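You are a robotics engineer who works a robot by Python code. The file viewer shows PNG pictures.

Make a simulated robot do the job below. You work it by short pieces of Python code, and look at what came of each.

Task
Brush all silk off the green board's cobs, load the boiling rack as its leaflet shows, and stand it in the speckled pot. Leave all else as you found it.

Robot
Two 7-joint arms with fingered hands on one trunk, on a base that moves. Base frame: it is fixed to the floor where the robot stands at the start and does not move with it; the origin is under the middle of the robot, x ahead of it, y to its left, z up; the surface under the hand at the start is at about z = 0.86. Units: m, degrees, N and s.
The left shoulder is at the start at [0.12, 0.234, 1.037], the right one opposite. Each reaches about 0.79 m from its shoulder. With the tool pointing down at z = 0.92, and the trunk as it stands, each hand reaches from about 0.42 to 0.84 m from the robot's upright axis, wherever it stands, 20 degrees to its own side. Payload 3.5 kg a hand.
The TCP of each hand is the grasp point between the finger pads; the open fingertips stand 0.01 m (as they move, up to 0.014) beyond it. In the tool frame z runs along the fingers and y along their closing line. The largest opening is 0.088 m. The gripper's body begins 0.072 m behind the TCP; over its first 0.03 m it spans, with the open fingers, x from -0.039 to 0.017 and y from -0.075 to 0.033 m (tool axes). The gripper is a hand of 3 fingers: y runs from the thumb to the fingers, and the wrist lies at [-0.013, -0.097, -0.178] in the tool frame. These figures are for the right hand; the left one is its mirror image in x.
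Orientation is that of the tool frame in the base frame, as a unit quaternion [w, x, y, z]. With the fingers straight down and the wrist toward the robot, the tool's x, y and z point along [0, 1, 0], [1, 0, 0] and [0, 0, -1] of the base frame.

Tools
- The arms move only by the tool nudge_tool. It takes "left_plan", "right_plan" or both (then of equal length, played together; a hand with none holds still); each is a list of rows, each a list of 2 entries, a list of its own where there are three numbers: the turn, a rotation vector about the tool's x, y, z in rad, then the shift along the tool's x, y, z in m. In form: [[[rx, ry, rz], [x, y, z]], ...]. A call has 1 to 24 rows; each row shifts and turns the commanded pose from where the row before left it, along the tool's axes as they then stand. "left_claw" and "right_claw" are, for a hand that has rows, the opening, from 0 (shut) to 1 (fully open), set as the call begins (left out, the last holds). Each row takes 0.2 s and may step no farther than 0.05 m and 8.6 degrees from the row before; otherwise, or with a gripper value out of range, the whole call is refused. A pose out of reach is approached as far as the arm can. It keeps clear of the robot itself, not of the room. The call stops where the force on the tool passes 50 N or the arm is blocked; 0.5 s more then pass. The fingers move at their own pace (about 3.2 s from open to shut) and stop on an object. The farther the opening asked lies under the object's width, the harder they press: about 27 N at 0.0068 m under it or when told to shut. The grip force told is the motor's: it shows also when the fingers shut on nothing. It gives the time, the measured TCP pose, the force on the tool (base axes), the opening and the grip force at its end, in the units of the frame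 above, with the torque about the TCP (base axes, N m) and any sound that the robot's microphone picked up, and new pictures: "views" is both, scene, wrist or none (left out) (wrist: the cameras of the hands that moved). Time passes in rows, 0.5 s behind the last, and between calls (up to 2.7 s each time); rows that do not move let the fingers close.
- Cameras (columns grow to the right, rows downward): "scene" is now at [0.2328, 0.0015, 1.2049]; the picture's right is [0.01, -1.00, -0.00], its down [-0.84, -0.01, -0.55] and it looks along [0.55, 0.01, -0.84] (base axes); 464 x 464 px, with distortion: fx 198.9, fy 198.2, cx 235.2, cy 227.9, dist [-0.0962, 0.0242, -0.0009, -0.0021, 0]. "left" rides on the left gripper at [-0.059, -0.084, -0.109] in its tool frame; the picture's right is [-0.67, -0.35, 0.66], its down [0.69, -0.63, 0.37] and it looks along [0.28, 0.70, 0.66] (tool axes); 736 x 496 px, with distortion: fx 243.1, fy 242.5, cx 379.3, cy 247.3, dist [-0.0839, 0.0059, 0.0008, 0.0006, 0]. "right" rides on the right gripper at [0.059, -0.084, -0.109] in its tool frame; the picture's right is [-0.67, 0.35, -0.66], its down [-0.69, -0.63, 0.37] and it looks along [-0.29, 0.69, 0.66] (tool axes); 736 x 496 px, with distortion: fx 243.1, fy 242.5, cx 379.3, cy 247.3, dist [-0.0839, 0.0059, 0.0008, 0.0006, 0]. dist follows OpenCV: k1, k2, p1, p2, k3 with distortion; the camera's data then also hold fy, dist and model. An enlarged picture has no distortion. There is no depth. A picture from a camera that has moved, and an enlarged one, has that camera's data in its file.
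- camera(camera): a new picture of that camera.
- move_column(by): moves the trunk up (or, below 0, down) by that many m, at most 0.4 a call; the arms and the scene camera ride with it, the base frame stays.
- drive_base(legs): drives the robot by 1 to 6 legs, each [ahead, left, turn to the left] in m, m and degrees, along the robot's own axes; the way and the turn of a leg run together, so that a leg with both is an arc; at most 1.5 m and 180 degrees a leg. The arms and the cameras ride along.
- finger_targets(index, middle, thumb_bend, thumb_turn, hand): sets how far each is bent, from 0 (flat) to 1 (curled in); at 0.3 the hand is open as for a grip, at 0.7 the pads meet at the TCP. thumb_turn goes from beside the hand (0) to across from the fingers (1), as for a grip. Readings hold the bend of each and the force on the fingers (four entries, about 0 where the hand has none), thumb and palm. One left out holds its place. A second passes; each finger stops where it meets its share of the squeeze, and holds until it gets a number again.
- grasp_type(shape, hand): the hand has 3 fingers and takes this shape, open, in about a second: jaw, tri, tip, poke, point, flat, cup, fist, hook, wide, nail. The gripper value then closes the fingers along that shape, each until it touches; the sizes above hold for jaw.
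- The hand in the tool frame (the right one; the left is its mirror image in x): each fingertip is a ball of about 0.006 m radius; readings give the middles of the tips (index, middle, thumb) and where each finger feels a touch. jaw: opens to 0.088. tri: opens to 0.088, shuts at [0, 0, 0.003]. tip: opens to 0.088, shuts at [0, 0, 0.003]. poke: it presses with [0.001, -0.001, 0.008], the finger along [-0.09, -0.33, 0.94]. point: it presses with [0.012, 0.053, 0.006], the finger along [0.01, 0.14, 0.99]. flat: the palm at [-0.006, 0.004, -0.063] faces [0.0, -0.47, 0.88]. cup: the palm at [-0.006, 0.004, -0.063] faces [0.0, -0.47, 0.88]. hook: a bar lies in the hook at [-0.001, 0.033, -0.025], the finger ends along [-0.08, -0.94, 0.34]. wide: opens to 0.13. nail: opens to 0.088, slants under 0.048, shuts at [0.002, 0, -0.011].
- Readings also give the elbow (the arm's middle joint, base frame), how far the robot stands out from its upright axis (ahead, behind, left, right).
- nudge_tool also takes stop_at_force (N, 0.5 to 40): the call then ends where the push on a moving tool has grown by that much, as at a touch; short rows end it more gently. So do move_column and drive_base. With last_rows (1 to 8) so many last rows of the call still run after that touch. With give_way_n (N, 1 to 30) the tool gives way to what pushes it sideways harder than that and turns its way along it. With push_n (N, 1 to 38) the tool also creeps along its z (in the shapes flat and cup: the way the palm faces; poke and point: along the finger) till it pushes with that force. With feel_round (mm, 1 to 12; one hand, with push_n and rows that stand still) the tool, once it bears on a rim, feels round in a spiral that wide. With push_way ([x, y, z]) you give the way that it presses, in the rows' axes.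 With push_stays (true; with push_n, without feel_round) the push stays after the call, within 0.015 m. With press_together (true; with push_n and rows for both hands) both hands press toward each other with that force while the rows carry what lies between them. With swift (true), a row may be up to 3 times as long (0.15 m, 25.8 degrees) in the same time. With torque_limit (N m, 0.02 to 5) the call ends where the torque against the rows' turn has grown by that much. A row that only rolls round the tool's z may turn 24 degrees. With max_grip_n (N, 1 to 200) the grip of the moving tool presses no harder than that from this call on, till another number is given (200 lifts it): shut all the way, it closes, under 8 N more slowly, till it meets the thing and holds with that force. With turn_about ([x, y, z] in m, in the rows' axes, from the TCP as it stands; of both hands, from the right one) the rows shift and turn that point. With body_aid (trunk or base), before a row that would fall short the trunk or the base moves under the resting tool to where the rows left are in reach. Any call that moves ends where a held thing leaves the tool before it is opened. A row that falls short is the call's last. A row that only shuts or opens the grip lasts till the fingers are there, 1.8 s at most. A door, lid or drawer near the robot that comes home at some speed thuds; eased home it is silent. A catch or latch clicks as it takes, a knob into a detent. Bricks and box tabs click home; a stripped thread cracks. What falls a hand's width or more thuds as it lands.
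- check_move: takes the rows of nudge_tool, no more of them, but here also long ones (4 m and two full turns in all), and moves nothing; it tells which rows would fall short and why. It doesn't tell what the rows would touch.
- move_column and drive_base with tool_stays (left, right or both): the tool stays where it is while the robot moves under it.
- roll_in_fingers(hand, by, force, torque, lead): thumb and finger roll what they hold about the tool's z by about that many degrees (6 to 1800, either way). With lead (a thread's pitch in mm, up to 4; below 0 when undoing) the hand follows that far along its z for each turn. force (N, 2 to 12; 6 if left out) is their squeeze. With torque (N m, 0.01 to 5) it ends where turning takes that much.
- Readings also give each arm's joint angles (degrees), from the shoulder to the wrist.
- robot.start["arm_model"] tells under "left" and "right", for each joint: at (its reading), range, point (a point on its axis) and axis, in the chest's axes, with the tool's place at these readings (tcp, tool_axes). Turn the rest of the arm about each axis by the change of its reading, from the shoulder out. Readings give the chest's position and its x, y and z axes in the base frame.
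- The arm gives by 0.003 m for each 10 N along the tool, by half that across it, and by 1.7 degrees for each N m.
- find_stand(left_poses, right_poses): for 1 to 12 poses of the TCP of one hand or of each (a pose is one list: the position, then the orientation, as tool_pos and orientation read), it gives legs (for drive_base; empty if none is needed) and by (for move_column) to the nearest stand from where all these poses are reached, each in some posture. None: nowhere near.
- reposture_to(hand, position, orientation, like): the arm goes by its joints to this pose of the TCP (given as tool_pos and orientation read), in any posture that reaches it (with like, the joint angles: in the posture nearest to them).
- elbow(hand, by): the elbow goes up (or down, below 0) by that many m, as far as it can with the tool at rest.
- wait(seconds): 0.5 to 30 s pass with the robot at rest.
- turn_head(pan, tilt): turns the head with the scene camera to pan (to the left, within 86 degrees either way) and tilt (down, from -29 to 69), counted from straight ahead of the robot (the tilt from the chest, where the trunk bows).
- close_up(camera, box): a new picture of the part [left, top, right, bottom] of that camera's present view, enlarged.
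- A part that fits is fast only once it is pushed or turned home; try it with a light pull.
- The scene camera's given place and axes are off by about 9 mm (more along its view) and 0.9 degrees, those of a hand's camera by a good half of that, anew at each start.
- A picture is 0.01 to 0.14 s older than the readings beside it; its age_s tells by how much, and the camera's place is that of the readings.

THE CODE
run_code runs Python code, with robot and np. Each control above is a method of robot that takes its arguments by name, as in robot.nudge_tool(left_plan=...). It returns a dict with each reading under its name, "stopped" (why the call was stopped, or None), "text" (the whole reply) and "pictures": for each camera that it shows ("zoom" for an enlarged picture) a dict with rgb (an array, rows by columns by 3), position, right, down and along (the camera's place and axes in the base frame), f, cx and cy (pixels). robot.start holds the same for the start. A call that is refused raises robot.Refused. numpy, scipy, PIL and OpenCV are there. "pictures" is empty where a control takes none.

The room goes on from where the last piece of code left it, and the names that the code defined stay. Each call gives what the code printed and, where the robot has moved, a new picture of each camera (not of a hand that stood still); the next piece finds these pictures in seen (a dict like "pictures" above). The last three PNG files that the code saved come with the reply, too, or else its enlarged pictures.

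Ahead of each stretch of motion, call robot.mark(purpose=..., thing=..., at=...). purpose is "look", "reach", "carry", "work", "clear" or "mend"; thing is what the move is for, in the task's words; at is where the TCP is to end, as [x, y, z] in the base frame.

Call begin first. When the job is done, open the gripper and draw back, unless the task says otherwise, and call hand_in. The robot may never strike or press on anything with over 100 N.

Request:
begin()

```text
The code runs in /workdir/runs/start0.
t: 0.0
left_tool_pos: [0.4868, 0.2808, 1.0632]
left_orientation: [-0.001, 0.706, 0.708, 0.0]
left_contact_force: [0.1, -0.2, 0.5]
left_torque: [-0.05, -0.03, 0.02]
left_finger_gap: 0.0876
left_grasp_force: 0.1
left_shape: jaw
left_bend: [0.3, 0.3, 0.3, 0.97]
left_finger forces: [0.1, 0.0, 0.0, 0.0, 0.0, 0.1]
left_fingertips: [[-0.0042, 0.0495, 0.002], [0.0093, 0.0506, 0.0031], [0.0002, -0.0496, 0.0002]]
left_joint angles: [91.6, 93.4, -34.2, 120.7, 126.6, -112.4, 89.7]
left_elbow: [0.2322, 0.5001, 1.1179]
right_tool_pos: [0.5325, -0.1728, 1.1069]
right_orientation: [0.0, 0.708, 0.706, -0.001]
right_contact_force: [0.0, -0.3, 0.3]
right_torque: [0.0, 0.0, 0.03]
right_finger_gap: 0.0876
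right_grasp_force: 0.1
right_shape: jaw
right_bend: [0.3, 0.3, 0.3, 0.97]
right_finger forces: [0.0, 0.0, 0.1, 0.1, 0.0, 0.0]
right_fingertips: [[0.0054, 0.0496, 0.002], [-0.0089, 0.0505, 0.0027], [0.0, -0.0498, 0.0017]]
right_joint angles: [127.9, 74.9, -69.6, 107.2, -126.0, 110.4, -153.8]
right_elbow: [0.3054, -0.4236, 1.1893]
trunk travel left (down, up): [-0.121, 0.333]
robot x, y, heading: [-0.002, -0.0043, -0.1]
stands out: [0.597, 0.238, 0.569, 0.487]
chest position: [0.0606, 0.0008, 1.0334]
chest axes: [[0.9567, -0.0001, -0.2911], [0.0, 1.0, -0.0004], [0.2911, 0.0004, 0.9567]]
head pan, tilt: [0.6, 40.0]
at 0 s; pictures: scene, right, left
```

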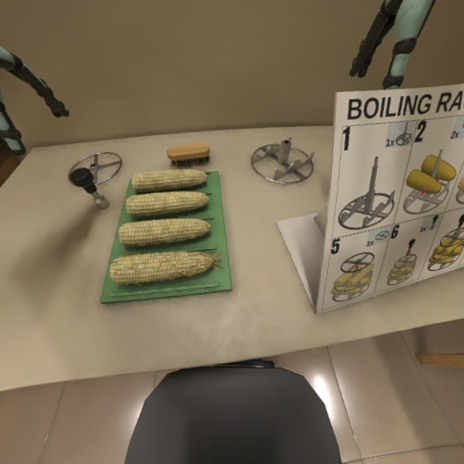

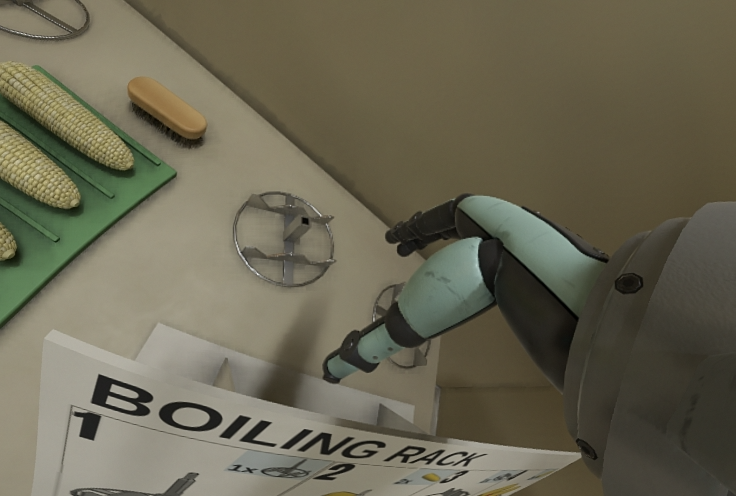

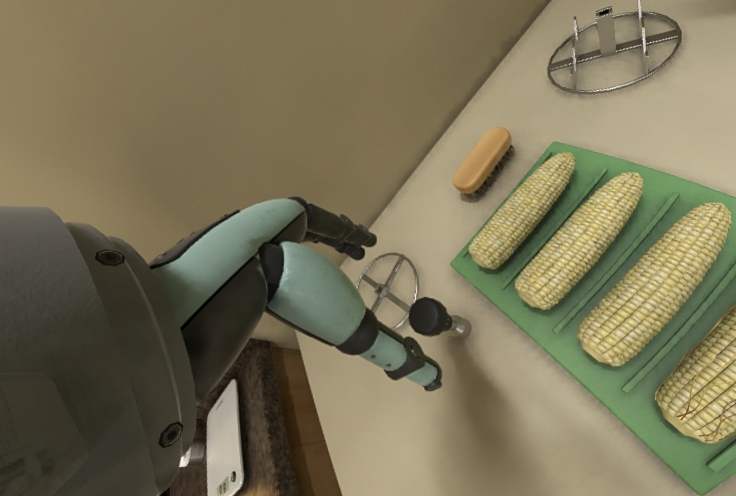

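```python
print(robot.start.keys())
print(robot.start['arm_model'])
for k,v in robot.start['pictures'].items():
    print(k,{a:b for a,b in v.items() if a!='rgb'})
from PIL import Image
def zoom(cam,box,name):
    r=robot.close_up(camera=cam,box=box)
    p=r['pictures']['zoom']
    Image.fromarray(p['rgb']).save(name)
    return p
p=zoom('scene',[300,80,464,320],'z1.png'); print(p['rgb'].shape,{a:b for a,b in p.items() if a!='rgb'})
p=zoom('scene',[60,130,240,310],'z2.png')
p=zoom('scene',[230,110,330,210],'z3.png')
```

```text
dict_keys(['stopped', 'text', 't', 'left_tool_pos', 'left_orientation', 'left_contact_force', 'left_torque', 'left_finger_gap', 'left_grasp_force', 'left_shape', 'left_bend', 'left_finger forces', 'left_fingertips', 'left_joint angles', 'left_elbow', 'right_tool_pos', 'right_orientation', 'right_contact_force', 'right_torque', 'right_finger_gap', 'right_grasp_force', 'right_shape', 'right_bend', 'right_finger forces', 'right_fingertips', 'right_joint angles', 'right_elbow', 'trunk travel left (down, up)', 'robot x, y, heading', 'stands out', 'chest position', 'chest axes', 'head pan, tilt', 'pictures', 'arm_model'])
{'left': {'at': [91.64, 93.36, -34.24, 120.7, 126.63, -112.39, 89.7], 'range': [[-66.0, 170.0], [-23.0, 147.0], [-147.0, 147.0], [2.0, 144.0], [-164.0, 164.0], [-164.0, 164.0], [-172.0, 172.0]], 'point': [[0.0356, 0.1726, 0.0004], [0.0554, 0.2339, 0.0201], [0.0769, 0.3175, 0.0467], [0.142, 0.5017, 0.131], [0.1853, 0.4462, 0.1961], [0.2485, 0.2913, 0.295], [0.2931, 0.2913, 0.2628]], 'axis': [[0.0013, -0.9552, -0.2959], [-0.0325, -0.2958, 0.9547], [-0.2376, -0.9255, -0.2948], [0.8209, -0.029, -0.5704], [-0.3253, 0.7971, -0.5087], [-0.913, -0.0054, -0.4079], [-0.8099, -0.0006, 0.5866]], 'slides': [False, False, False, False, False, False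, False], 'tcp': [0.3934, 0.2787, 0.1535], 'tool_axes': [[-0.0009, 1.0, -0.0002], [0.9559, 0.001, 0.2938], [0.2938, 0.0001, -0.9559]]}, 'right': {'at': [127.87, 74.93, -69.64, 107.23, -126.02, 110.38, -153.84], 'range': [[-66.0, 170.0], [-23.0, 147.0], [-147.0, 147.0], [2.0, 144.0], [-164.0, 164.0], [-164.0, 164.0], [-172.0, 172.0]], 'point': [[0.0356, -0.1734, 0.0002], [0.0512, -0.2313, 0.031], [0.0891, -0.2956, 0.082], [0.1893, -0.4252, 0.2177], [0.2288, -0.3581, 0.2738], [0.2808, -0.1867, 0.3492], [0.3253, -0.1866, 0.3169]], 'axis': [[-0.0011, -0.9555, 0.2951], [0.617, -0.2329, -0.7518], [0.4192, -0.7112, 0.5644], [-0.8101, -0.0124, 0.5861], [0.2672, 0.882, 0.3881], [0.1808, 0.7774, -0.6025], [0.8098, 0.0003, -0.5867]], 'slides': [False, False, False, False, False, False, False], 'tcp': [0.4256, -0.1739, 0.2077], 'tool_axes': [[-0.0003, 1.0, 0.0002], [0.9559, 0.0003, 0.2936], [0.2936, 0.0002, -0.9559]]}}
scene {'position': array([0.2328, 0.0015, 1.2049]), 'right': array([ 0.0104, -0.9999, -0.0028]), 'down': array([-0.8378, -0.0072, -0.5459]), 'along': array([ 0.5459,  0.008 , -0.8378]), 'f': 198.9, 'cx': 235.2, 'cy': 227.9, 'fy': 198.2, 'dist': array([-0.0962,  0.0242, -0.0009, -0.0021,  0.    ]), 'model': 'radial', 'age_s': 0.028}
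right {'position': array([ 0.4506, -0.1142,  1.2153]), 'right': array([ 0.3505, -0.6696,  0.6549]), 'down': array([-0.6301, -0.6859, -0.364 ]), 'along': array([ 0.6929, -0.285 , -0.6623]), 'f': 243.1, 'cx': 379.3, 'cy': 247.3, 'fy': 242.5, 'dist': array([-0.0839,  0.0059,  0.0008,  0.0006,  0.    ]), 'model': 'radial', 'age_s': 0.037}
left {'position': array([0.4022, 0.221 , 1.172 ]), 'right': array([-0.3484, -0.6715, -0.6539]), 'down': array([-0.6304,  0.6843, -0.3667]), 'along': array([ 0.6938,  0.2844, -0.6617]), 'f': 243.1, 'cx': 379.3, 'cy': 247.3, 'fy': 242.5, 'dist': array([-0.0839,  0.0059,  0.0008,  0.0006,  0.    ]), 'model': 'radial', 'age_s': 0.028}
(464, 464, 3) {'position': array([0.2328, 0.0015, 1.2049]), 'right': array([ 0.0104, -0.9999, -0.0028]), 'down': array([-0.8378, -0.0072, -0.5459]), 'along': array([ 0.5459,  0.008 , -0.8378]), 'f': 345.3, 'cx': 4.7, 'cy': 284.5, 'age_s': 0.028}
at 0 s; pictures: z1.png, z2.png, z3.png
```

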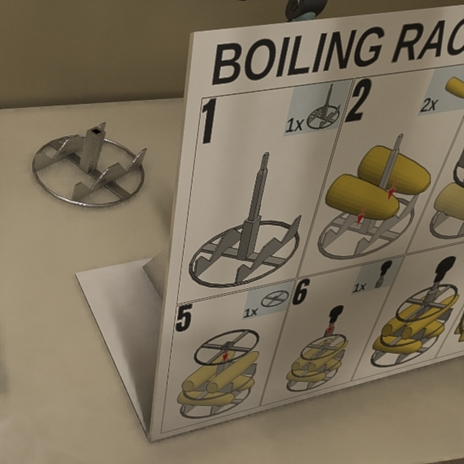

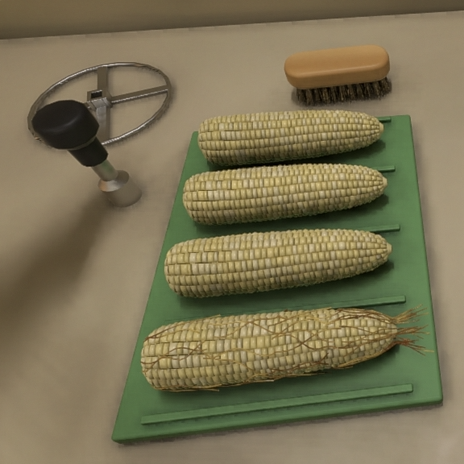

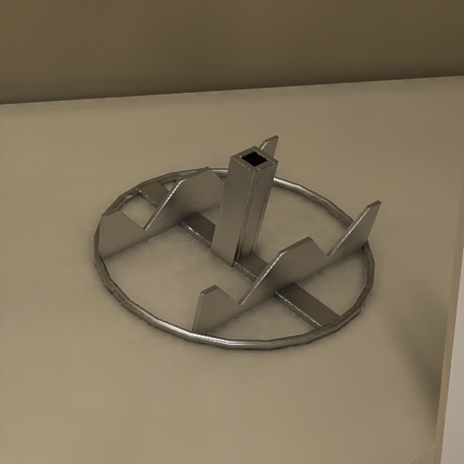

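```python
S0=robot.start['pictures']
robot.mark(purpose='look',thing='leaflet',at=[0.5325,-0.1728,1.1069])
r=robot.turn_head(pan=-42,tilt=24)
print(r['text'])
S1=r['pictures']['scene']
print({a:b for a,b in S1.items() if a!='rgb'})
```

```text
t: 1.5
left_tool_pos: [0.487, 0.2808, 1.0629]
left_orientation: [0.0, 0.706, 0.708, 0.0]
left_contact_force: [0.3, -0.9, -0.8]
left_torque: [0.02, -0.01, -0.02]
left_finger_gap: 0.0876
left_grasp_force: 0.0
left_shape: jaw
left_bend: [0.3, 0.3, 0.3, 0.97]
left_finger forces: [0.0, 0.0, 0.0, 0.1, 0.0, 0.0]
left_fingertips: [[-0.0042, 0.0495, 0.002], [0.0093, 0.0506, 0.0031], [0.0002, -0.0496, 0.0002]]
left_joint angles: [91.6, 93.3, -34.3, 120.6, 126.6, -112.4, 89.7]
left_elbow: [0.2322, 0.5001, 1.1179]
right_tool_pos: [0.5327, -0.1729, 1.1067]
right_orientation: [0.001, 0.708, 0.706, -0.001]
right_contact_force: [0.1, 0.0, -0.4]
right_torque: [0.01, 0.01, 0.01]
right_finger_gap: 0.0875
right_grasp_force: 0.1
right_shape: jaw
right_bend: [0.3, 0.3, 0.3, 0.97]
right_finger forces: [0.0, 0.0, 0.0, 0.0, 0.0, 0.0]
right_fingertips: [[0.0054, 0.0496, 0.002], [-0.0089, 0.0505, 0.0027], [0.0, -0.0498, 0.0017]]
right_joint angles: [127.9, 74.9, -69.7, 107.2, -126.0, 110.4, -153.9]
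right_elbow: [0.3054, -0.4236, 1.1893]
trunk travel left (down, up): [-0.121, 0.333]
robot x, y, heading: [-0.002, -0.0043, -0.1]
stands out: [0.597, 0.238, 0.569, 0.487]
chest position: [0.0606, 0.0008, 1.0334]
chest axes: [[0.9567, -0.0001, -0.2911], [0.0, 1.0, -0.0004], [0.2911, 0.0004, 0.9567]]
head pan, tilt: [-42.1, 24.0]
{'position': array([ 0.2242, -0.0692,  1.2368]), 'right': array([-0.641 , -0.7423,  0.1953]), 'down': array([-0.5547,  0.2721, -0.7863]), 'along': array([ 0.5305, -0.6124, -0.5861]), 'f': 198.9, 'cx': 235.2, 'cy': 227.9, 'fy': 198.2, 'dist': array([-0.0962,  0.0242, -0.0009, -0.0021,  0.    ]), 'model': 'radial', 'age_s': 0.031}
at 2 s; pictures: scene
```

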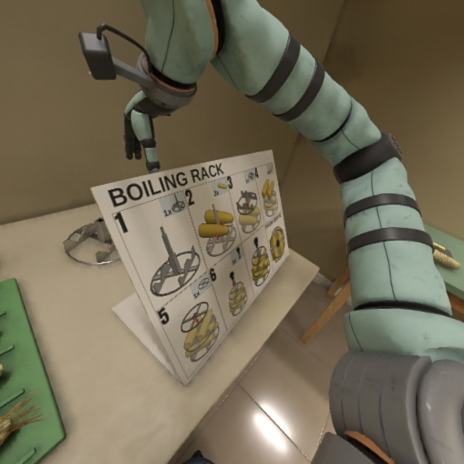

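```python
import cv2
zs=[]
p=zoom('scene',[170,150,300,280],'z1.png'); zs.append(p)
p=zoom('scene',[220,150,290,240],'z2.png'); zs.append(p)
p=zoom('scene',[220,210,300,320],'z3.png'); zs.append(p)
```

```text
at 2 s; pictures: z1.png, z2.png, z3.png
```

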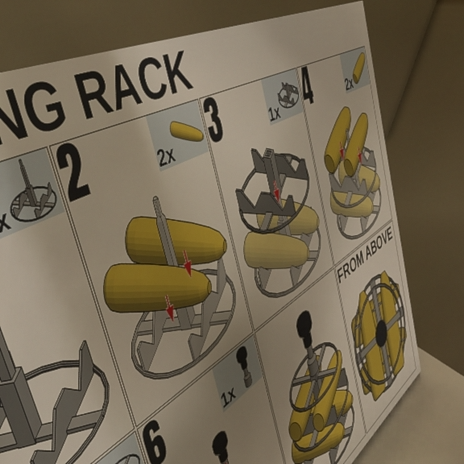

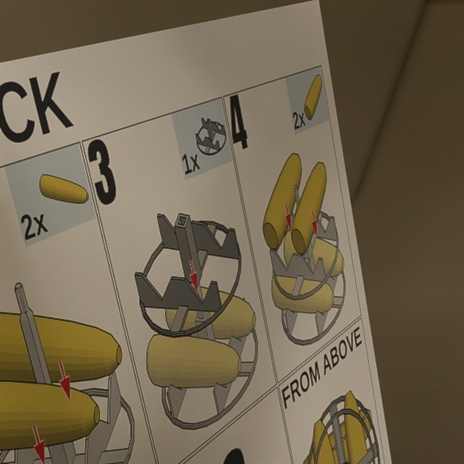

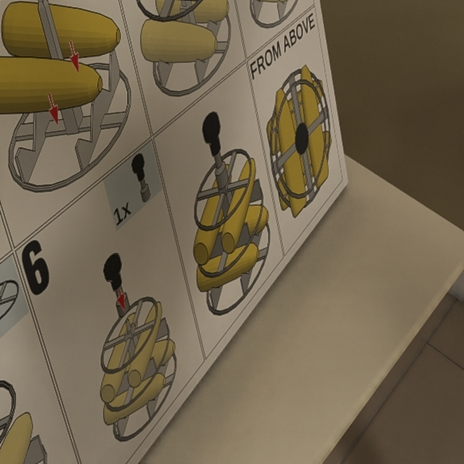

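```python
from scipy.spatial.transform import Rotation as Rot
np.set_printoptions(precision=4,suppress=True)
def KD(p):
    K=np.array([[p['f'],0,p['cx']],[0,p.get('fy',p['f']),p['cy']],[0,0,1.]])
    return K,np.array(p.get('dist',np.zeros(5)),float)
def CR(p): return np.array([p['right'],p['down'],p['along']])
def ray(p,uv):
    K,D=KD(p)
    n=cv2.undistortPointsIter(np.array([[uv]],float),K,D,None,None,(3,100,1e-9))[0,0]
    d=CR(p).T@np.array([n[0],n[1],1.]); return d/np.linalg.norm(d)
def atz(p,uv,z):
    d=ray(p,uv);o=np.array(p['position']); return o+d*(z-o[2])/d[2]
def proj(p,X):
    X=np.atleast_2d(np.array(X,float));K,D=KD(p)
    c=(X-p['position'])@CR(p).T
    x=c[:,0]/c[:,2];y=c[:,1]/c[:,2];r2=x*x+y*y
    k=1+D[0]*r2+D[1]*r2**2+D[4]*r2**3
    xd=x*k+2*D[2]*x*y+D[3]*(r2+2*x*x); yd=y*k+D[2]*(r2+2*y*y)+2*D[3]*x*y
    return np.c_[K[0,0]*xd+K[0,2],K[1,1]*yd+K[1,2]]
def tri(*obs):
    A=np.zeros((3,3));b=np.zeros(3)
    for p,uv in obs:
        d=ray(p,uv);M=np.eye(3)-np.outer(d,d);A+=M;b+=M@p['position']
    X=np.linalg.solve(A,b)
    return X,[round(float(np.linalg.norm(np.cross(X-p['position'],ray(p,uv)))),4) for p,uv in obs]
TL,e=tri((S0['scene'],(337,92)),(S1,(91,187)),(S0['right'],(48,334)));print(TL,e)
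BL,e=tri((S0['scene'],(317,313)),(S1,(186,385)));print(BL,e)
TR,e=tri((S1,(273,150)),(S0['right'],(581,454)));print(TR,e)
# homography in ray space
cs=[(91,187),(273,150),(289,253),(186,385)]
rs=[CR(S1)@ray(S1,c) for c in cs]; rs=np.float32([[a[0]/a[2],a[1]/a[2]] for a in rs])
W,H=1600,1130
Hm=cv2.getPerspectiveTransform(np.float32([[0,0],[W,0],[W,H],[0,H]]),rs)
gx,gy=np.meshgrid(np.arange(W),np.arange(H))
n=np.stack([gx.ravel(),gy.ravel(),np.ones(W*H)],1)@Hm.T; n/=n[:,2:]
X=S1['position']+n@CR(S1)
out=np.zeros((H,W,3),np.uint8)
for x0 in range(85,300,55):
  for y0 in range(145,390,55):
    p=robot.close_up(camera='scene',box=[x0,y0,x0+70,y0+70])['pictures']['zoom']
    uv=proj(p,X).astype(np.float32).reshape(H,W,2)
    m=(uv[...,0]>1)&(uv[...,0]<462)&(uv[...,1]>1)&(uv[...,1]<462)
    im=cv2.remap(p['rgb'],uv[...,0],uv[...,1],cv2.INTER_CUBIC)
    out[m]=im[m]
out=(255*(out/255.)**0.7).astype(np.uint8)
Image.fromarray(out).save('leaf.png')
```

```text
[ 0.4409 -0.0908  1.1281] [0.0033, 0.0014, 0.0019]
[ 0.2834 -0.1181  0.8987] [0.0005, 0.0005]
[ 0.556  -0.5263  1.1137] [0.0003, 0.0003]
at 2 s; pictures: leaf.png
```

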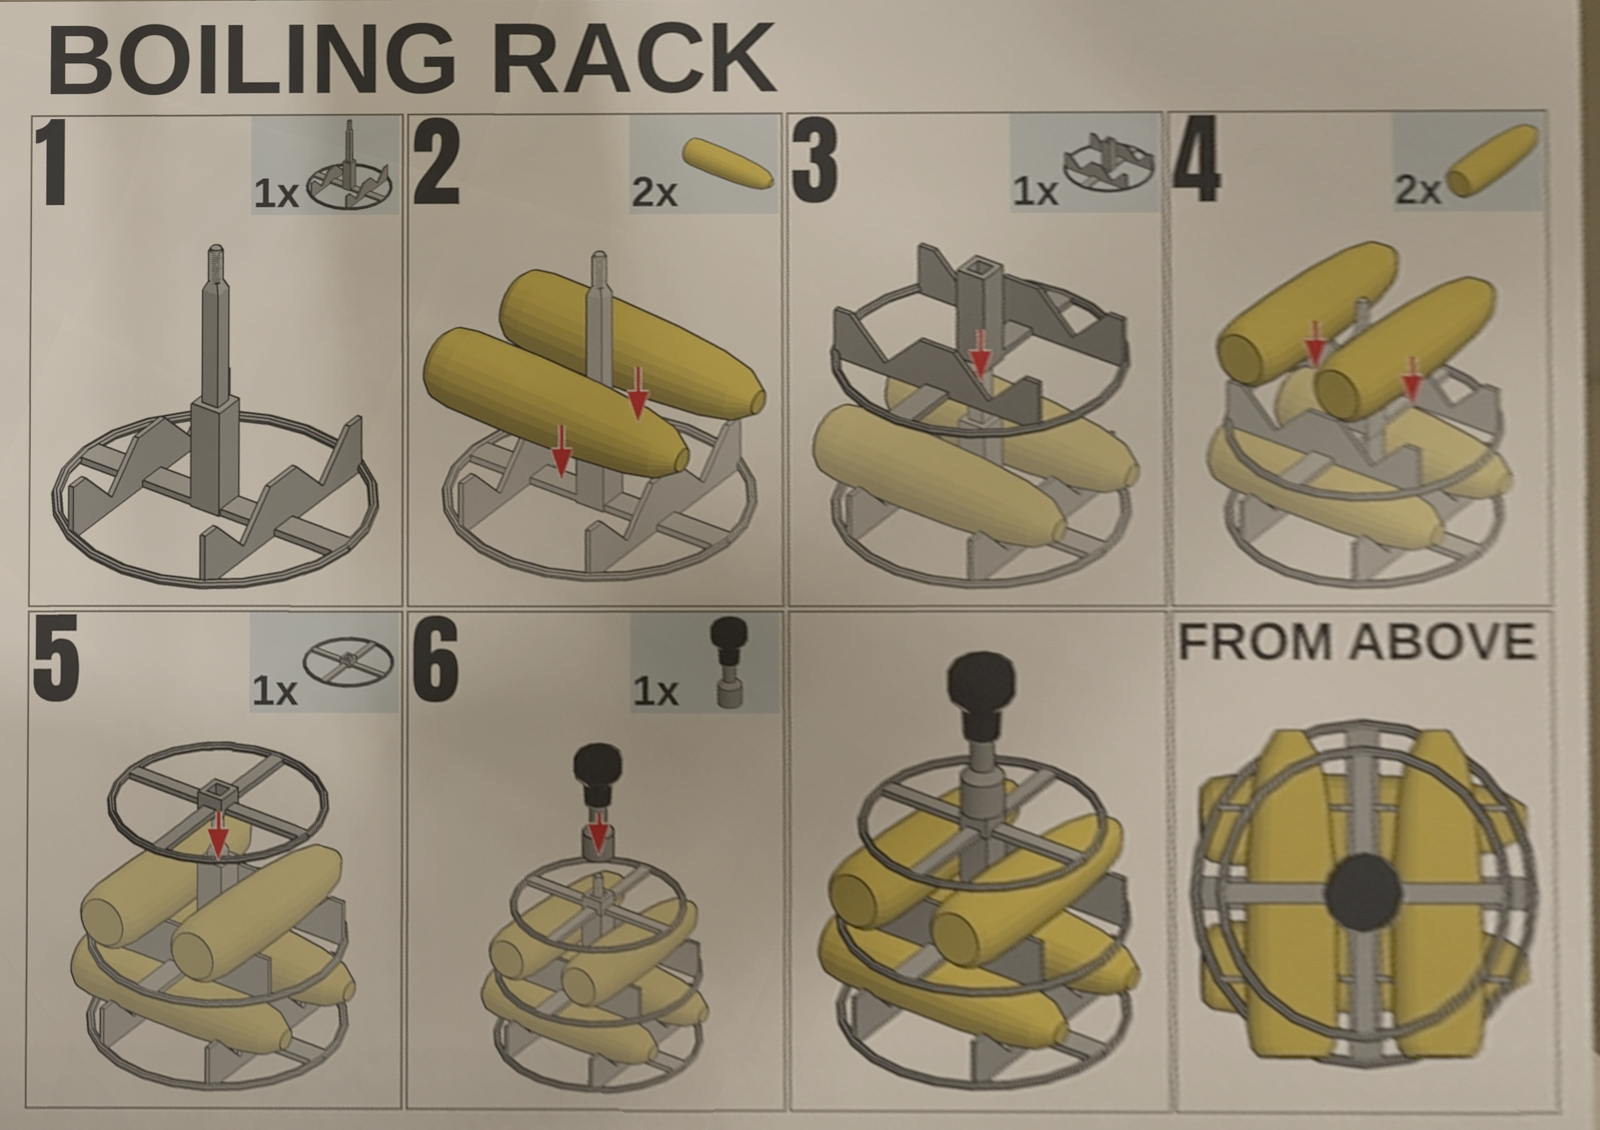

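```python
ZR1=zoom('right',[340,260,470,390],'z1.png')
ZL1=zoom('left',[560,200,736,470],'z2.png')
ZL2=zoom('left',[140,320,360,496],'z3.png')
```

```text
at 2 s; pictures: z1.png, z2.png, z3.png
```

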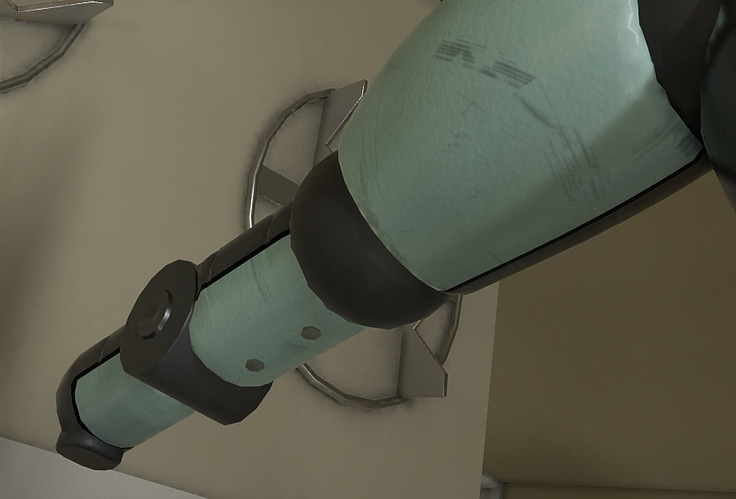

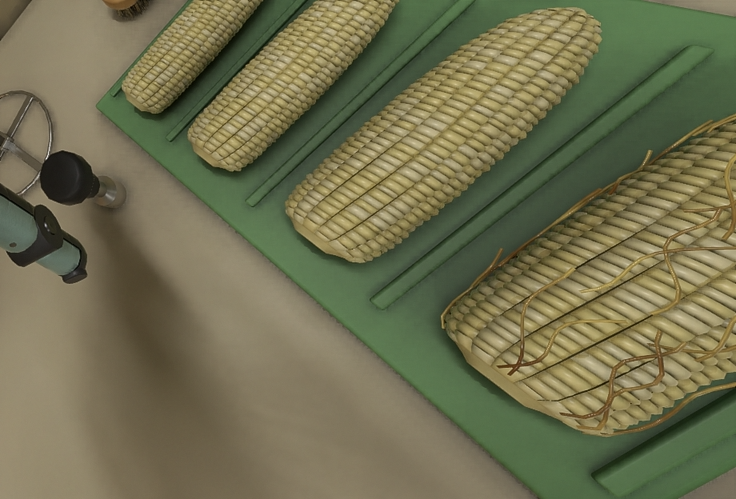

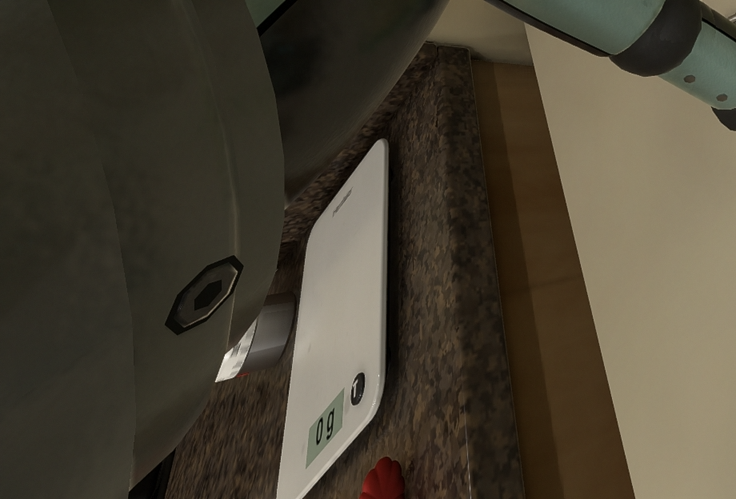

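```python
zoom('scene',[400,200,464,300],'z1.png')
robot.mark(purpose='look',thing='speckled pot',at=[0.5325,-0.1728,1.1069])
r=robot.turn_head(pan=70,tilt=20)
S2=r['pictures']['scene']
print({a:b for a,b in S2.items() if a!='rgb'})
```

```text
{'position': array([0.1868, 0.0994, 1.2558]), 'right': array([ 0.899 , -0.3422, -0.2734]), 'down': array([-0.3854, -0.3214, -0.865 ]), 'along': array([ 0.2082,  0.883 , -0.4208]), 'f': 198.9, 'cx': 235.2, 'cy': 227.9, 'fy': 198.2, 'dist': array([-0.0962,  0.0242, -0.0009, -0.0021,  0.    ]), 'model': 'radial', 'age_s': 0.035}
at 4 s; pictures: scene, z1.png
```

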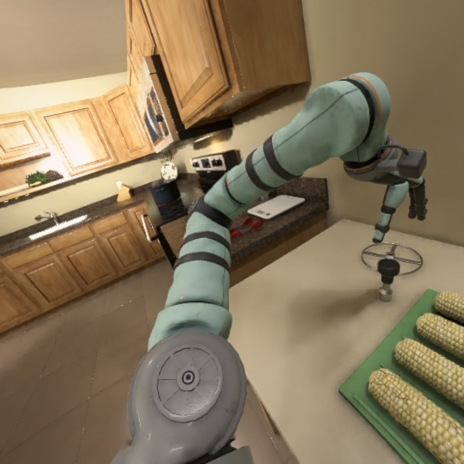

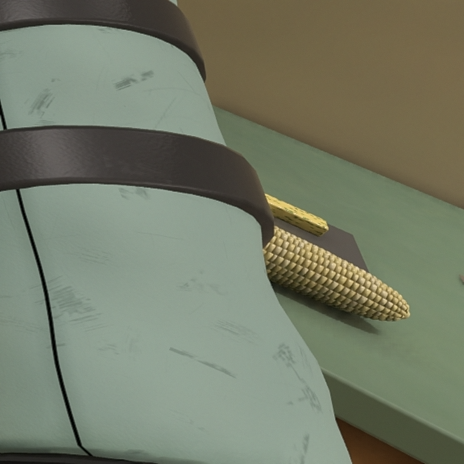

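```python
ZP=zoom('scene',[130,150,220,240],'z1.png')
ZK=zoom('scene',[350,230,435,315],'z2.png')
ZC=zoom('scene',[340,330,464,464],'z3.png')
```

```text
at 4 s; pictures: z1.png, z2.png, z3.png
```

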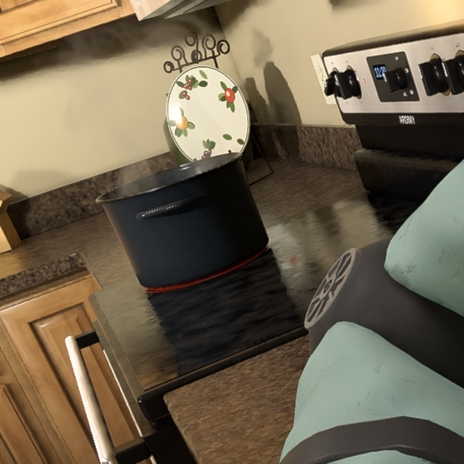

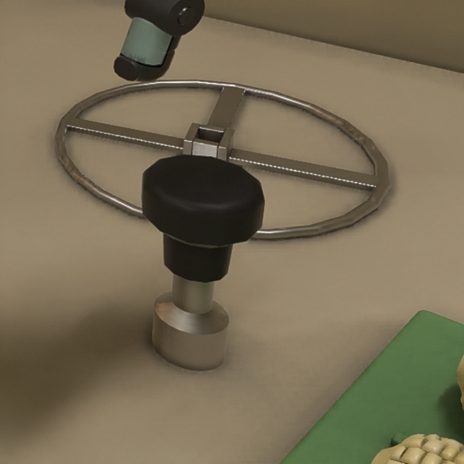

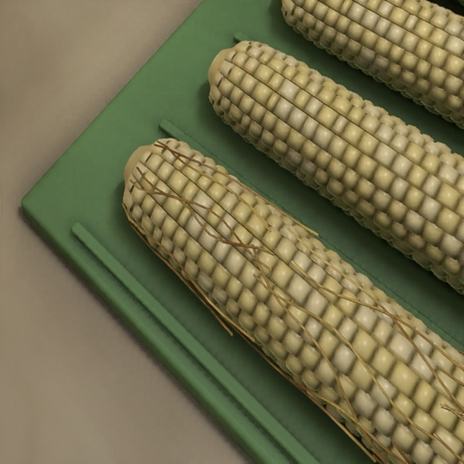

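```python
robot.mark(purpose='look',thing='cobs',at=[0.5325,-0.1728,1.1069])
r=robot.turn_head(pan=10,tilt=36)
S3=r['pictures']['scene']
def save(p,name,scale=1,grid=50,gam=0.75,pts=None):
    im=(255*(p['rgb']/255.)**gam).astype(np.uint8)
    im=cv2.resize(im,None,fx=scale,fy=scale,interpolation=cv2.INTER_CUBIC)
    if pts is not None:
        for u,v in proj(p,pts):
            if abs(u)<5000 and abs(v)<5000: cv2.circle(im,(int(round((u+.5)*scale-.5)),int(round((v+.5)*scale-.5))),1,(255,0,0),-1)
    Image.fromarray(im).save(name)
def zm(cam,box): return robot.close_up(camera=cam,box=[int(b) for b in box])['pictures']['zoom']
def cam(c): return robot.camera(camera=c)['pictures'][c]
def zat(c,X,half):
    p=cam(c);u,v=proj(p,X)[0]; h,w=p['rgb'].shape[:2]
    hx=half*w/h
    l=np.clip(u-hx,0,w-2*hx);t=np.clip(v-half,0,h-2*half)
    return zm(c,[l,t,l+2*hx,t+2*half])
sc,L0,R0=S0['scene'],S0['left'],S0['right']
print('board far right',tri((sc,(219,171)),(L0,(553,141)),(R0,(176,171))))
print('board far left',tri((sc,(129,179)),(L0,(451,263)),(S2,(428,289))))
print('board near left',tri((sc,(100,301)),(S2,(339,388))))
print('knob top',tri((sc,(80,175)),(L0,(425,315)),(S2,(389,264))))
print('mid tube top',tri((sc,(286,142)),(L0,(604,11)),(R0,(305,221))))
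print('ring hub',tri((sc,(95,167)),(L0,(382,290)),(S2,(391,256))))
B1=zat('scene',[0.56,0.11,0.89],40);B2=zat('left',[0.56,0.11,0.89],50);B3=zat('right',[0.56,0.11,0.89],50)
save(B1,'z1.png');save(B2,'z2.png');save(B3,'z3.png')
```

```text
board far right (array([0.6277, 0.0512, 0.8673]), [0.0045, 0.002, 0.0057])
board far left (array([0.5871, 0.2623, 0.8729]), [0.0041, 0.003, 0.0069])
board near left (array([0.2907, 0.2071, 0.9034]), [0.0032, 0.0032])
knob top (array([0.5116, 0.3027, 0.9563]), [0.0022, 0.0031, 0.0045])
mid tube top (array([ 0.68  , -0.1181,  0.9194]), [0.0039, 0.0014, 0.005])
ring hub (array([0.6412, 0.3807, 0.8676]), [0.0032, 0.0047, 0.0071])
at 6 s; pictures: scene, z1.png, z2.png, z3.png
```

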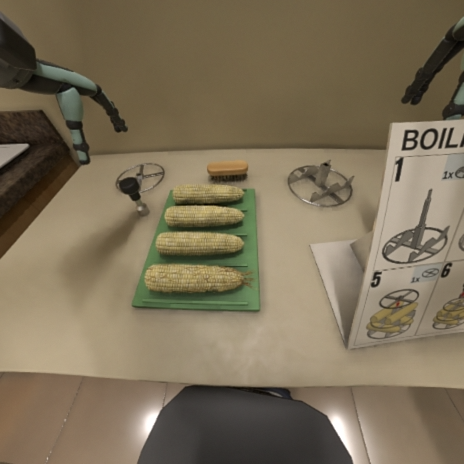

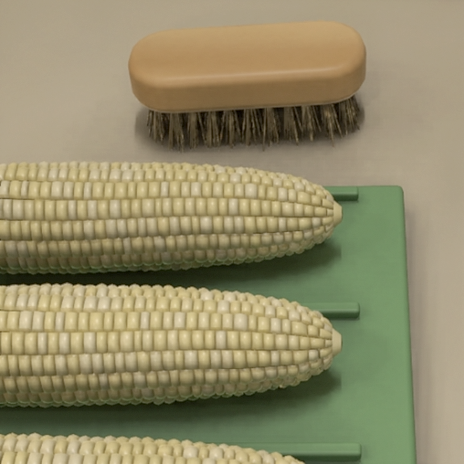

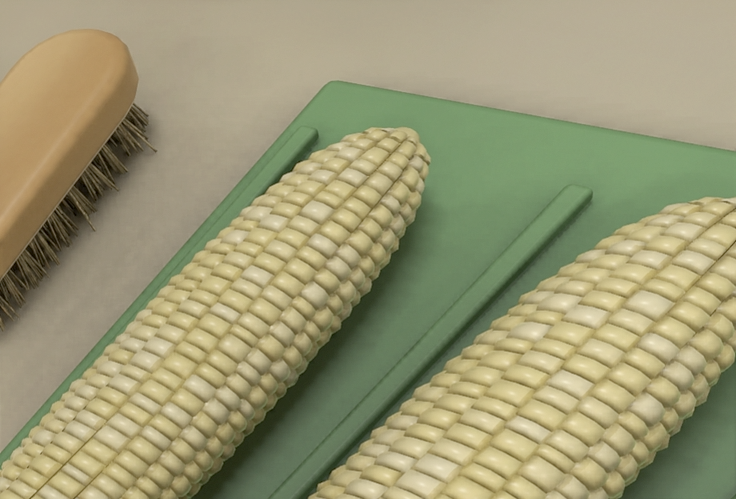

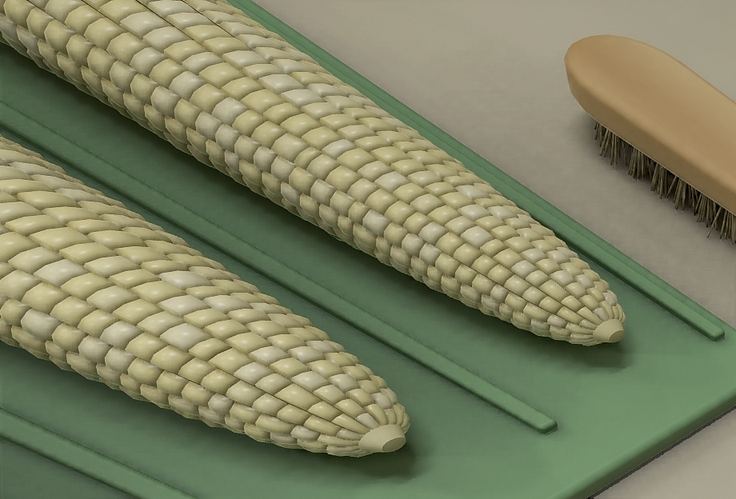

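```python
C1=zm('scene',[135,240,210,315]);C2=zm('scene',[190,240,265,315]);C3=zm('left',[620,300,736,460])
save(C1,'z1.png',2);save(C2,'z2.png',2);save(C3,'z3.png',1.5)
```

```text
at 6 s; pictures: z1.png, z2.png, z3.png
```

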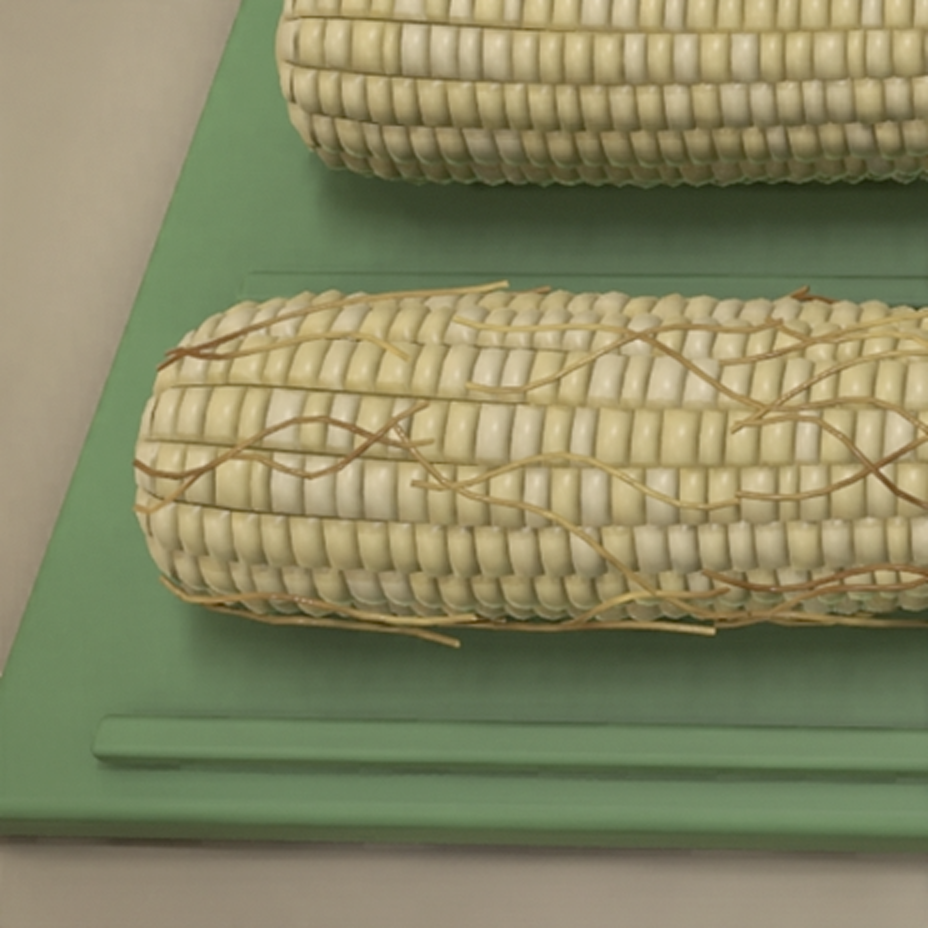

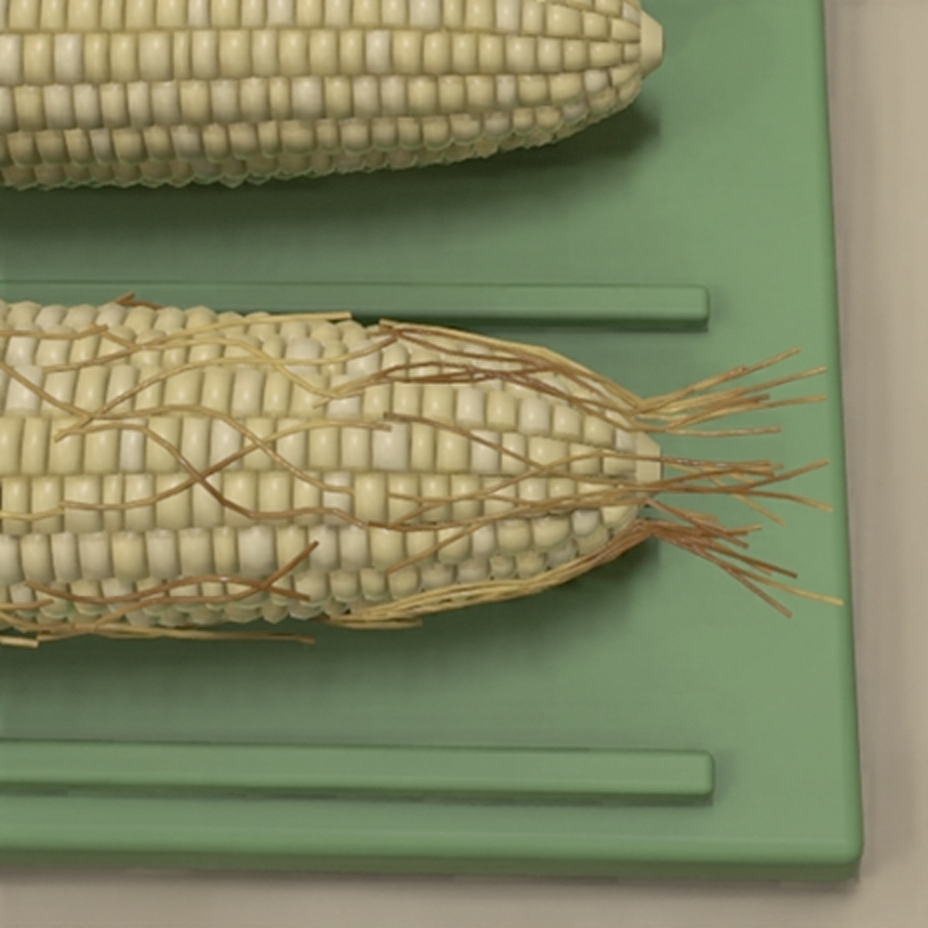

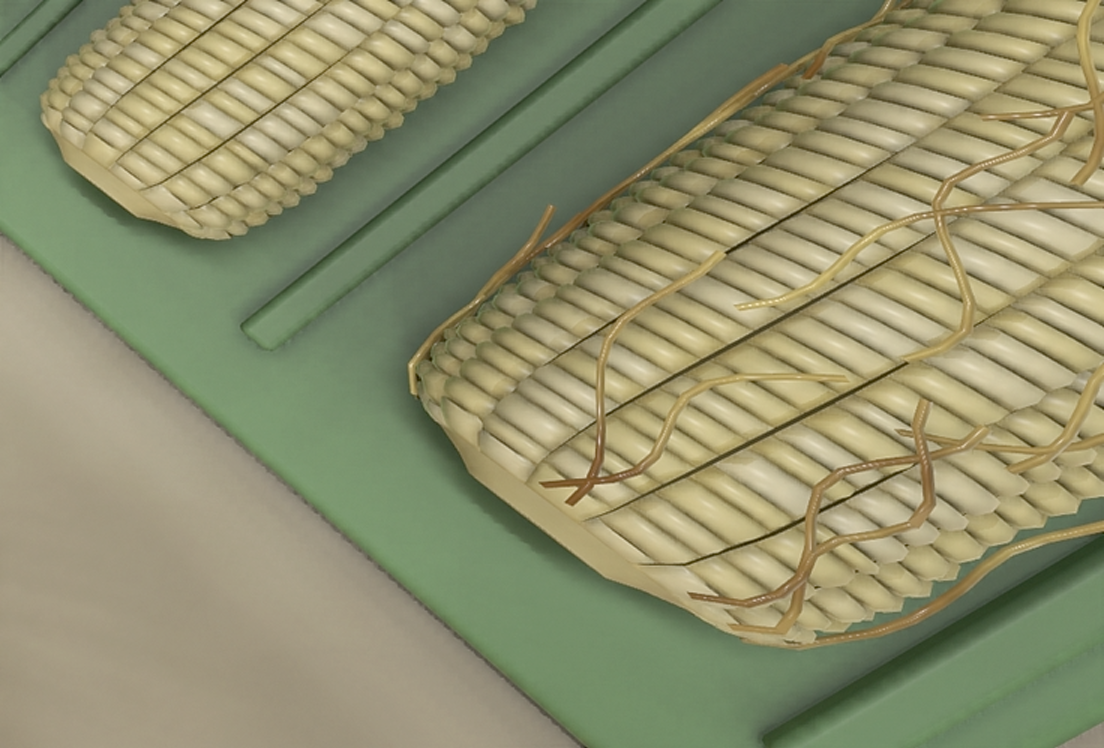

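```python
def tile(c,X,half=12,N=300,p0=None):
    p=p0 or cam(c); u,v=proj(p,X)[0]; h,w=p['rgb'].shape[:2]
    if (np.array(X)-p['position'])@p['along']<0.02 or not(2<u<w-2 and 2<v<h-2): return None
    hh=max(half*1.5,h/12); hx=hh*w/h
    l=np.clip(u-hx,0,w-2*hx);t=np.clip(v-hh,0,h-2*hh)
    z=zm(c,[l,t,l+2*hx,t+2*hh])
    return virt(z,X,p['f']*N/2/half,N,c)
def virt(z,X,f,N,c):
    a=np.array(X,float)-z['position'];a/=np.linalg.norm(a)
    rt=np.cross(a,[0,0,1.]);rt/=np.linalg.norm(rt);dn=np.cross(a,rt)
    q=dict(position=np.array(z['position']),right=rt,down=dn,along=a,f=f,cx=N/2,cy=N/2,cam=c,R0=CR(z))
    gx,gy=np.meshgrid(np.arange(N),np.arange(N))
    P=q['position']+np.c_[(gx.ravel()-N/2)/f,(gy.ravel()-N/2)/f,np.ones(N*N)]@CR(q)
    uv=proj(z,P).astype(np.float32).reshape(N,N,2)
    q['rgb']=cv2.remap(z['rgb'],uv[...,0],uv[...,1],cv2.INTER_CUBIC)
    return q
def montage(ts,name,cols=4,gam=0.7,pts=None):
    N=ts[0][1]['rgb'].shape[0];rows=(len(ts)+cols-1)//cols
    M=np.zeros((rows*N,cols*N,3),np.uint8)
    for i,(lab,q) in enumerate(ts):
        im=(255*(q['rgb']/255.)**gam).astype(np.uint8).copy()
        if pts is not None:
            for u,v in proj(fix(q),pts):
                if 0<=u<N and 0<=v<N: cv2.circle(im,(int(round(u)),int(round(v))),1,(255,0,0),-1)
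        cv2.putText(im,f'{i} {lab}',(3,14),0,0.45,(255,255,0),1)
        im[0,:]=0;im[:,0]=0
        M[i//cols*N:(i//cols+1)*N,i%cols*N:(i%cols+1)*N]=im
    Image.fromarray(M).save(name)
def pick(ts,cols,xy):
    N=ts[0][1]['rgb'].shape[0];i=int(xy[1]//N)*cols+int(xy[0]//N)
    return ts[i][0].split()[0],ts[i][1],(xy[0]%N,xy[1]%N)
feat={'bFR':[0.6277,0.0512,0.8673],'bFL':[0.5871,0.2623,0.8729],'tube':[0.68,-0.1181,0.9194],'hub':[0.6412,0.3807,0.8676],'knob':[0.5116,0.3027,0.9563],'leafTL':TL}
feat['rib4R']=tri((B1,(357,190)),(B2,(312,130)),(B3,(718,332)))[0]
feat['rib3R']=tri((B1,(358,307)),(B2,(583,188)),(B3,(550,426)))[0]
feat['rib1L']=tri((C1,(122,141)),(C3,(170,222)))[0]
feat['foot']=tri((sc,(276,221)),(R0,(158,323)))[0]
print(feat)
P={c:cam(c) for c in ['scene','left','right']}
T1=[]
for k,X in feat.items():
    for c in P:
        t=tile(c,X,half=14,p0=P[c])
        if t is not None:T1.append((k+' '+c,t))
montage(T1,'m.png',cols=5)
```

```text
{'bFR': [0.6277, 0.0512, 0.8673], 'bFL': [0.5871, 0.2623, 0.8729], 'tube': [0.68, -0.1181, 0.9194], 'hub': [0.6412, 0.3807, 0.8676], 'knob': [0.5116, 0.3027, 0.9563], 'leafTL': array([ 0.4409, -0.0908,  1.1281]), 'rib4R': array([0.6155, 0.0698, 0.872 ]), 'rib3R': array([0.5461, 0.0595, 0.8719]), 'rib1L': array([0.3784, 0.2165, 0.8798]), 'foot': array([ 0.481 , -0.08  ,  0.8555])}
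at 6 s; pictures: m.png
```

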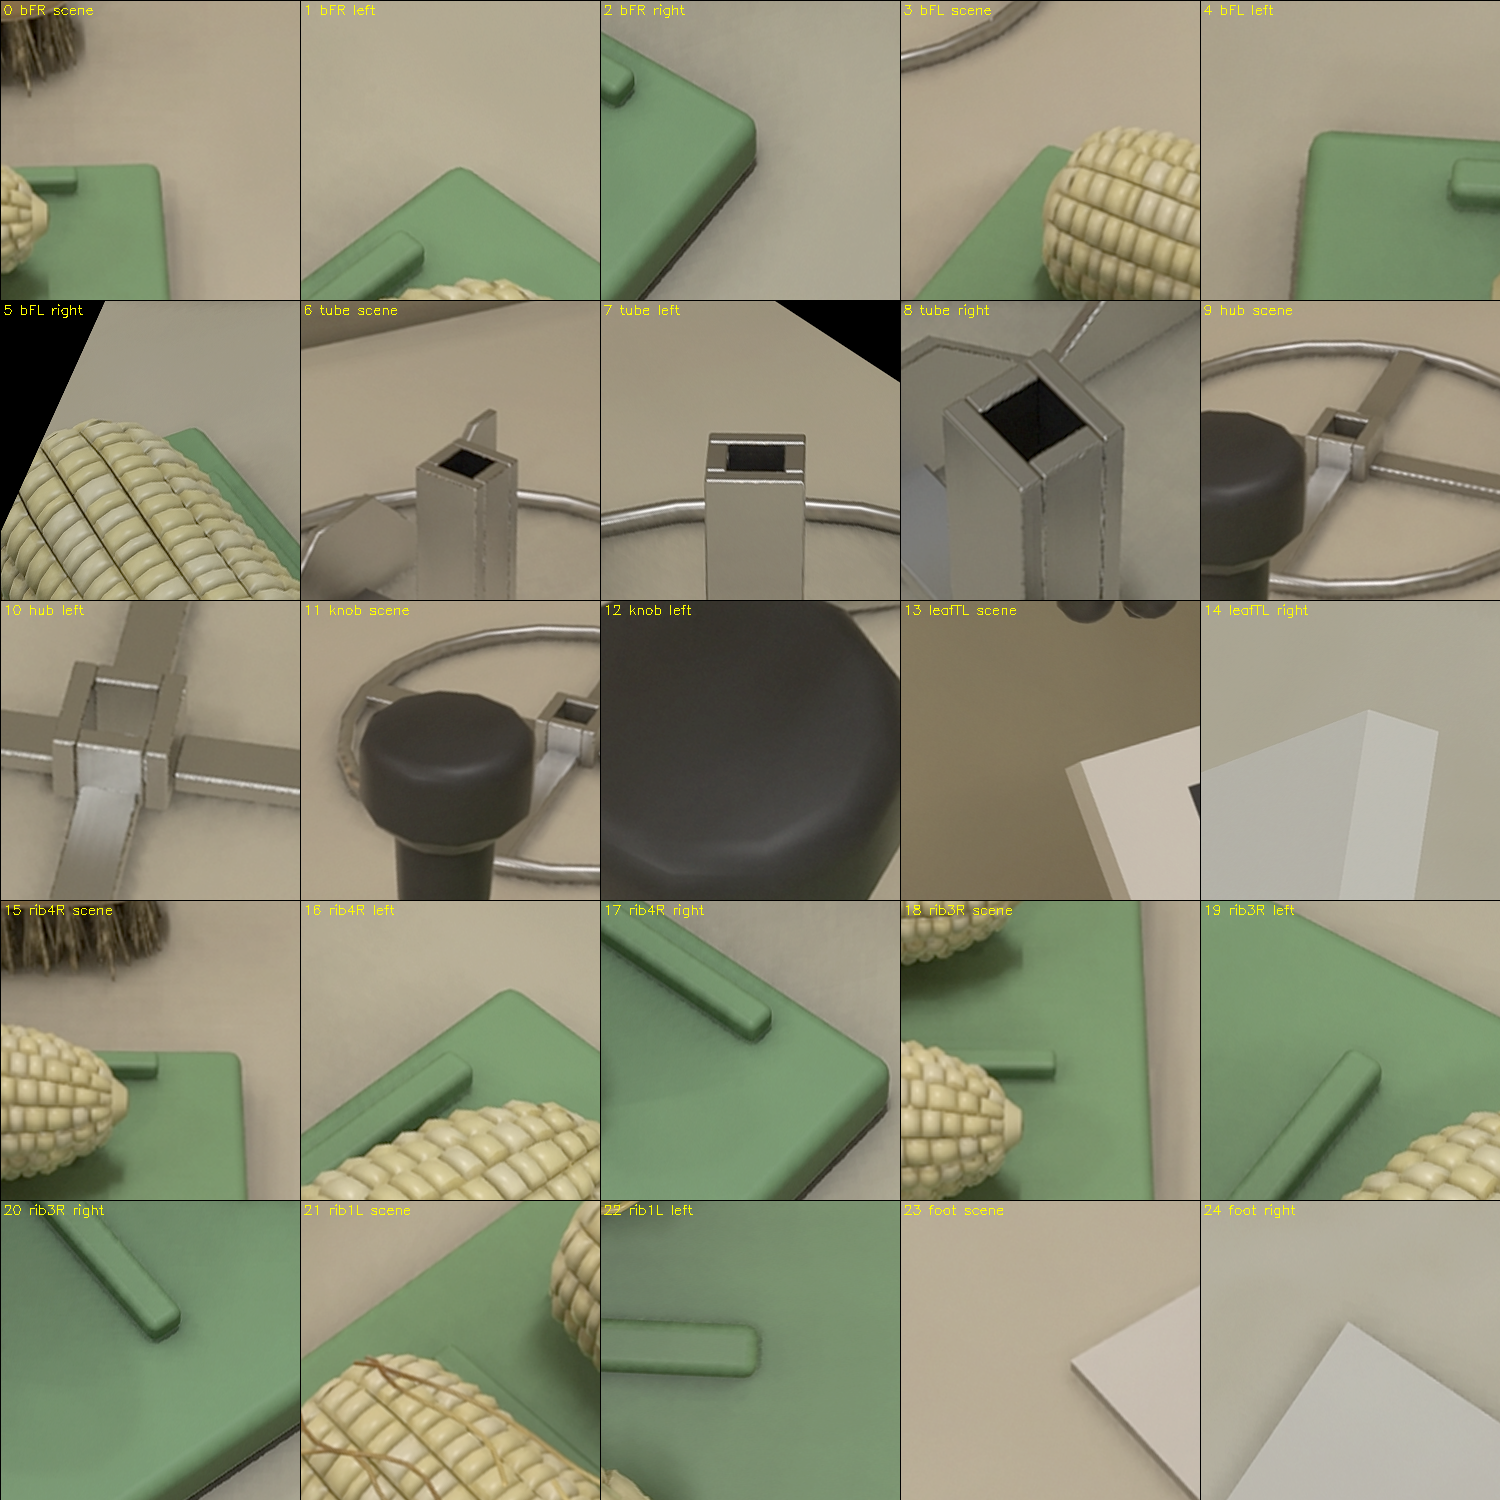

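```python
OBS=[]
for xy in [(158,165),(460,166),(756,122),(1050,145),(1314,131),(199,427),(467,464),(755,458),(1035,419),(1348,425),(121,712),(1082,761),(1369,710),(157,1058),(461,1058),(762,1021),(1055,1057),(1370,1056),(168,1318),(447,1349),(757,1349),(1071,1362),(1348,1322)]:
    OBS.append(pick(T1,5,xy))
r=robot.camera(camera='scene'); print(r.keys())
def Rq(q): return Rot.from_quat([q[1],q[2],q[3],q[0]]).as_matrix()
def qR(R): q=Rot.from_matrix(R).as_quat(); return [float(q[3]),float(q[0]),float(q[1]),float(q[2])]
st=r if 'left_tool_pos' in r else robot.start
f2={}
for h in ['left','right']:
    for i,n in enumerate('imt'):
        f2[h[0]+n]=np.array(st[h+'_tool_pos'])+Rq(st[h+'_orientation'])@np.array(st[h+'_fingertips'][i])
T2=[]
for k,X in f2.items():
    for c in P:
        t=tile(c,X,half=16 if c=='scene' else 35,p0=P[c])
        if t is not None:T2.append((k+' '+c,t))
for k,X in {'rib2R':[0.4767,0.049,0.872],'rib1R':[0.407,0.038,0.872],'rib0L':[0.31,0.205,0.875],'bNL':[0.292,0.215,0.87],'rib2L':[0.448,0.227,0.875]}.items():
    for c in P:
        t=tile(c,X,half=16,p0=P[c])
        if t is not None:T2.append((k+' '+c,t))
montage(T2,'m.png',cols=5)
```

```text
dict_keys(['stopped', 'text', 'taken', 'pictures'])
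at 6 s; pictures: m.png
```

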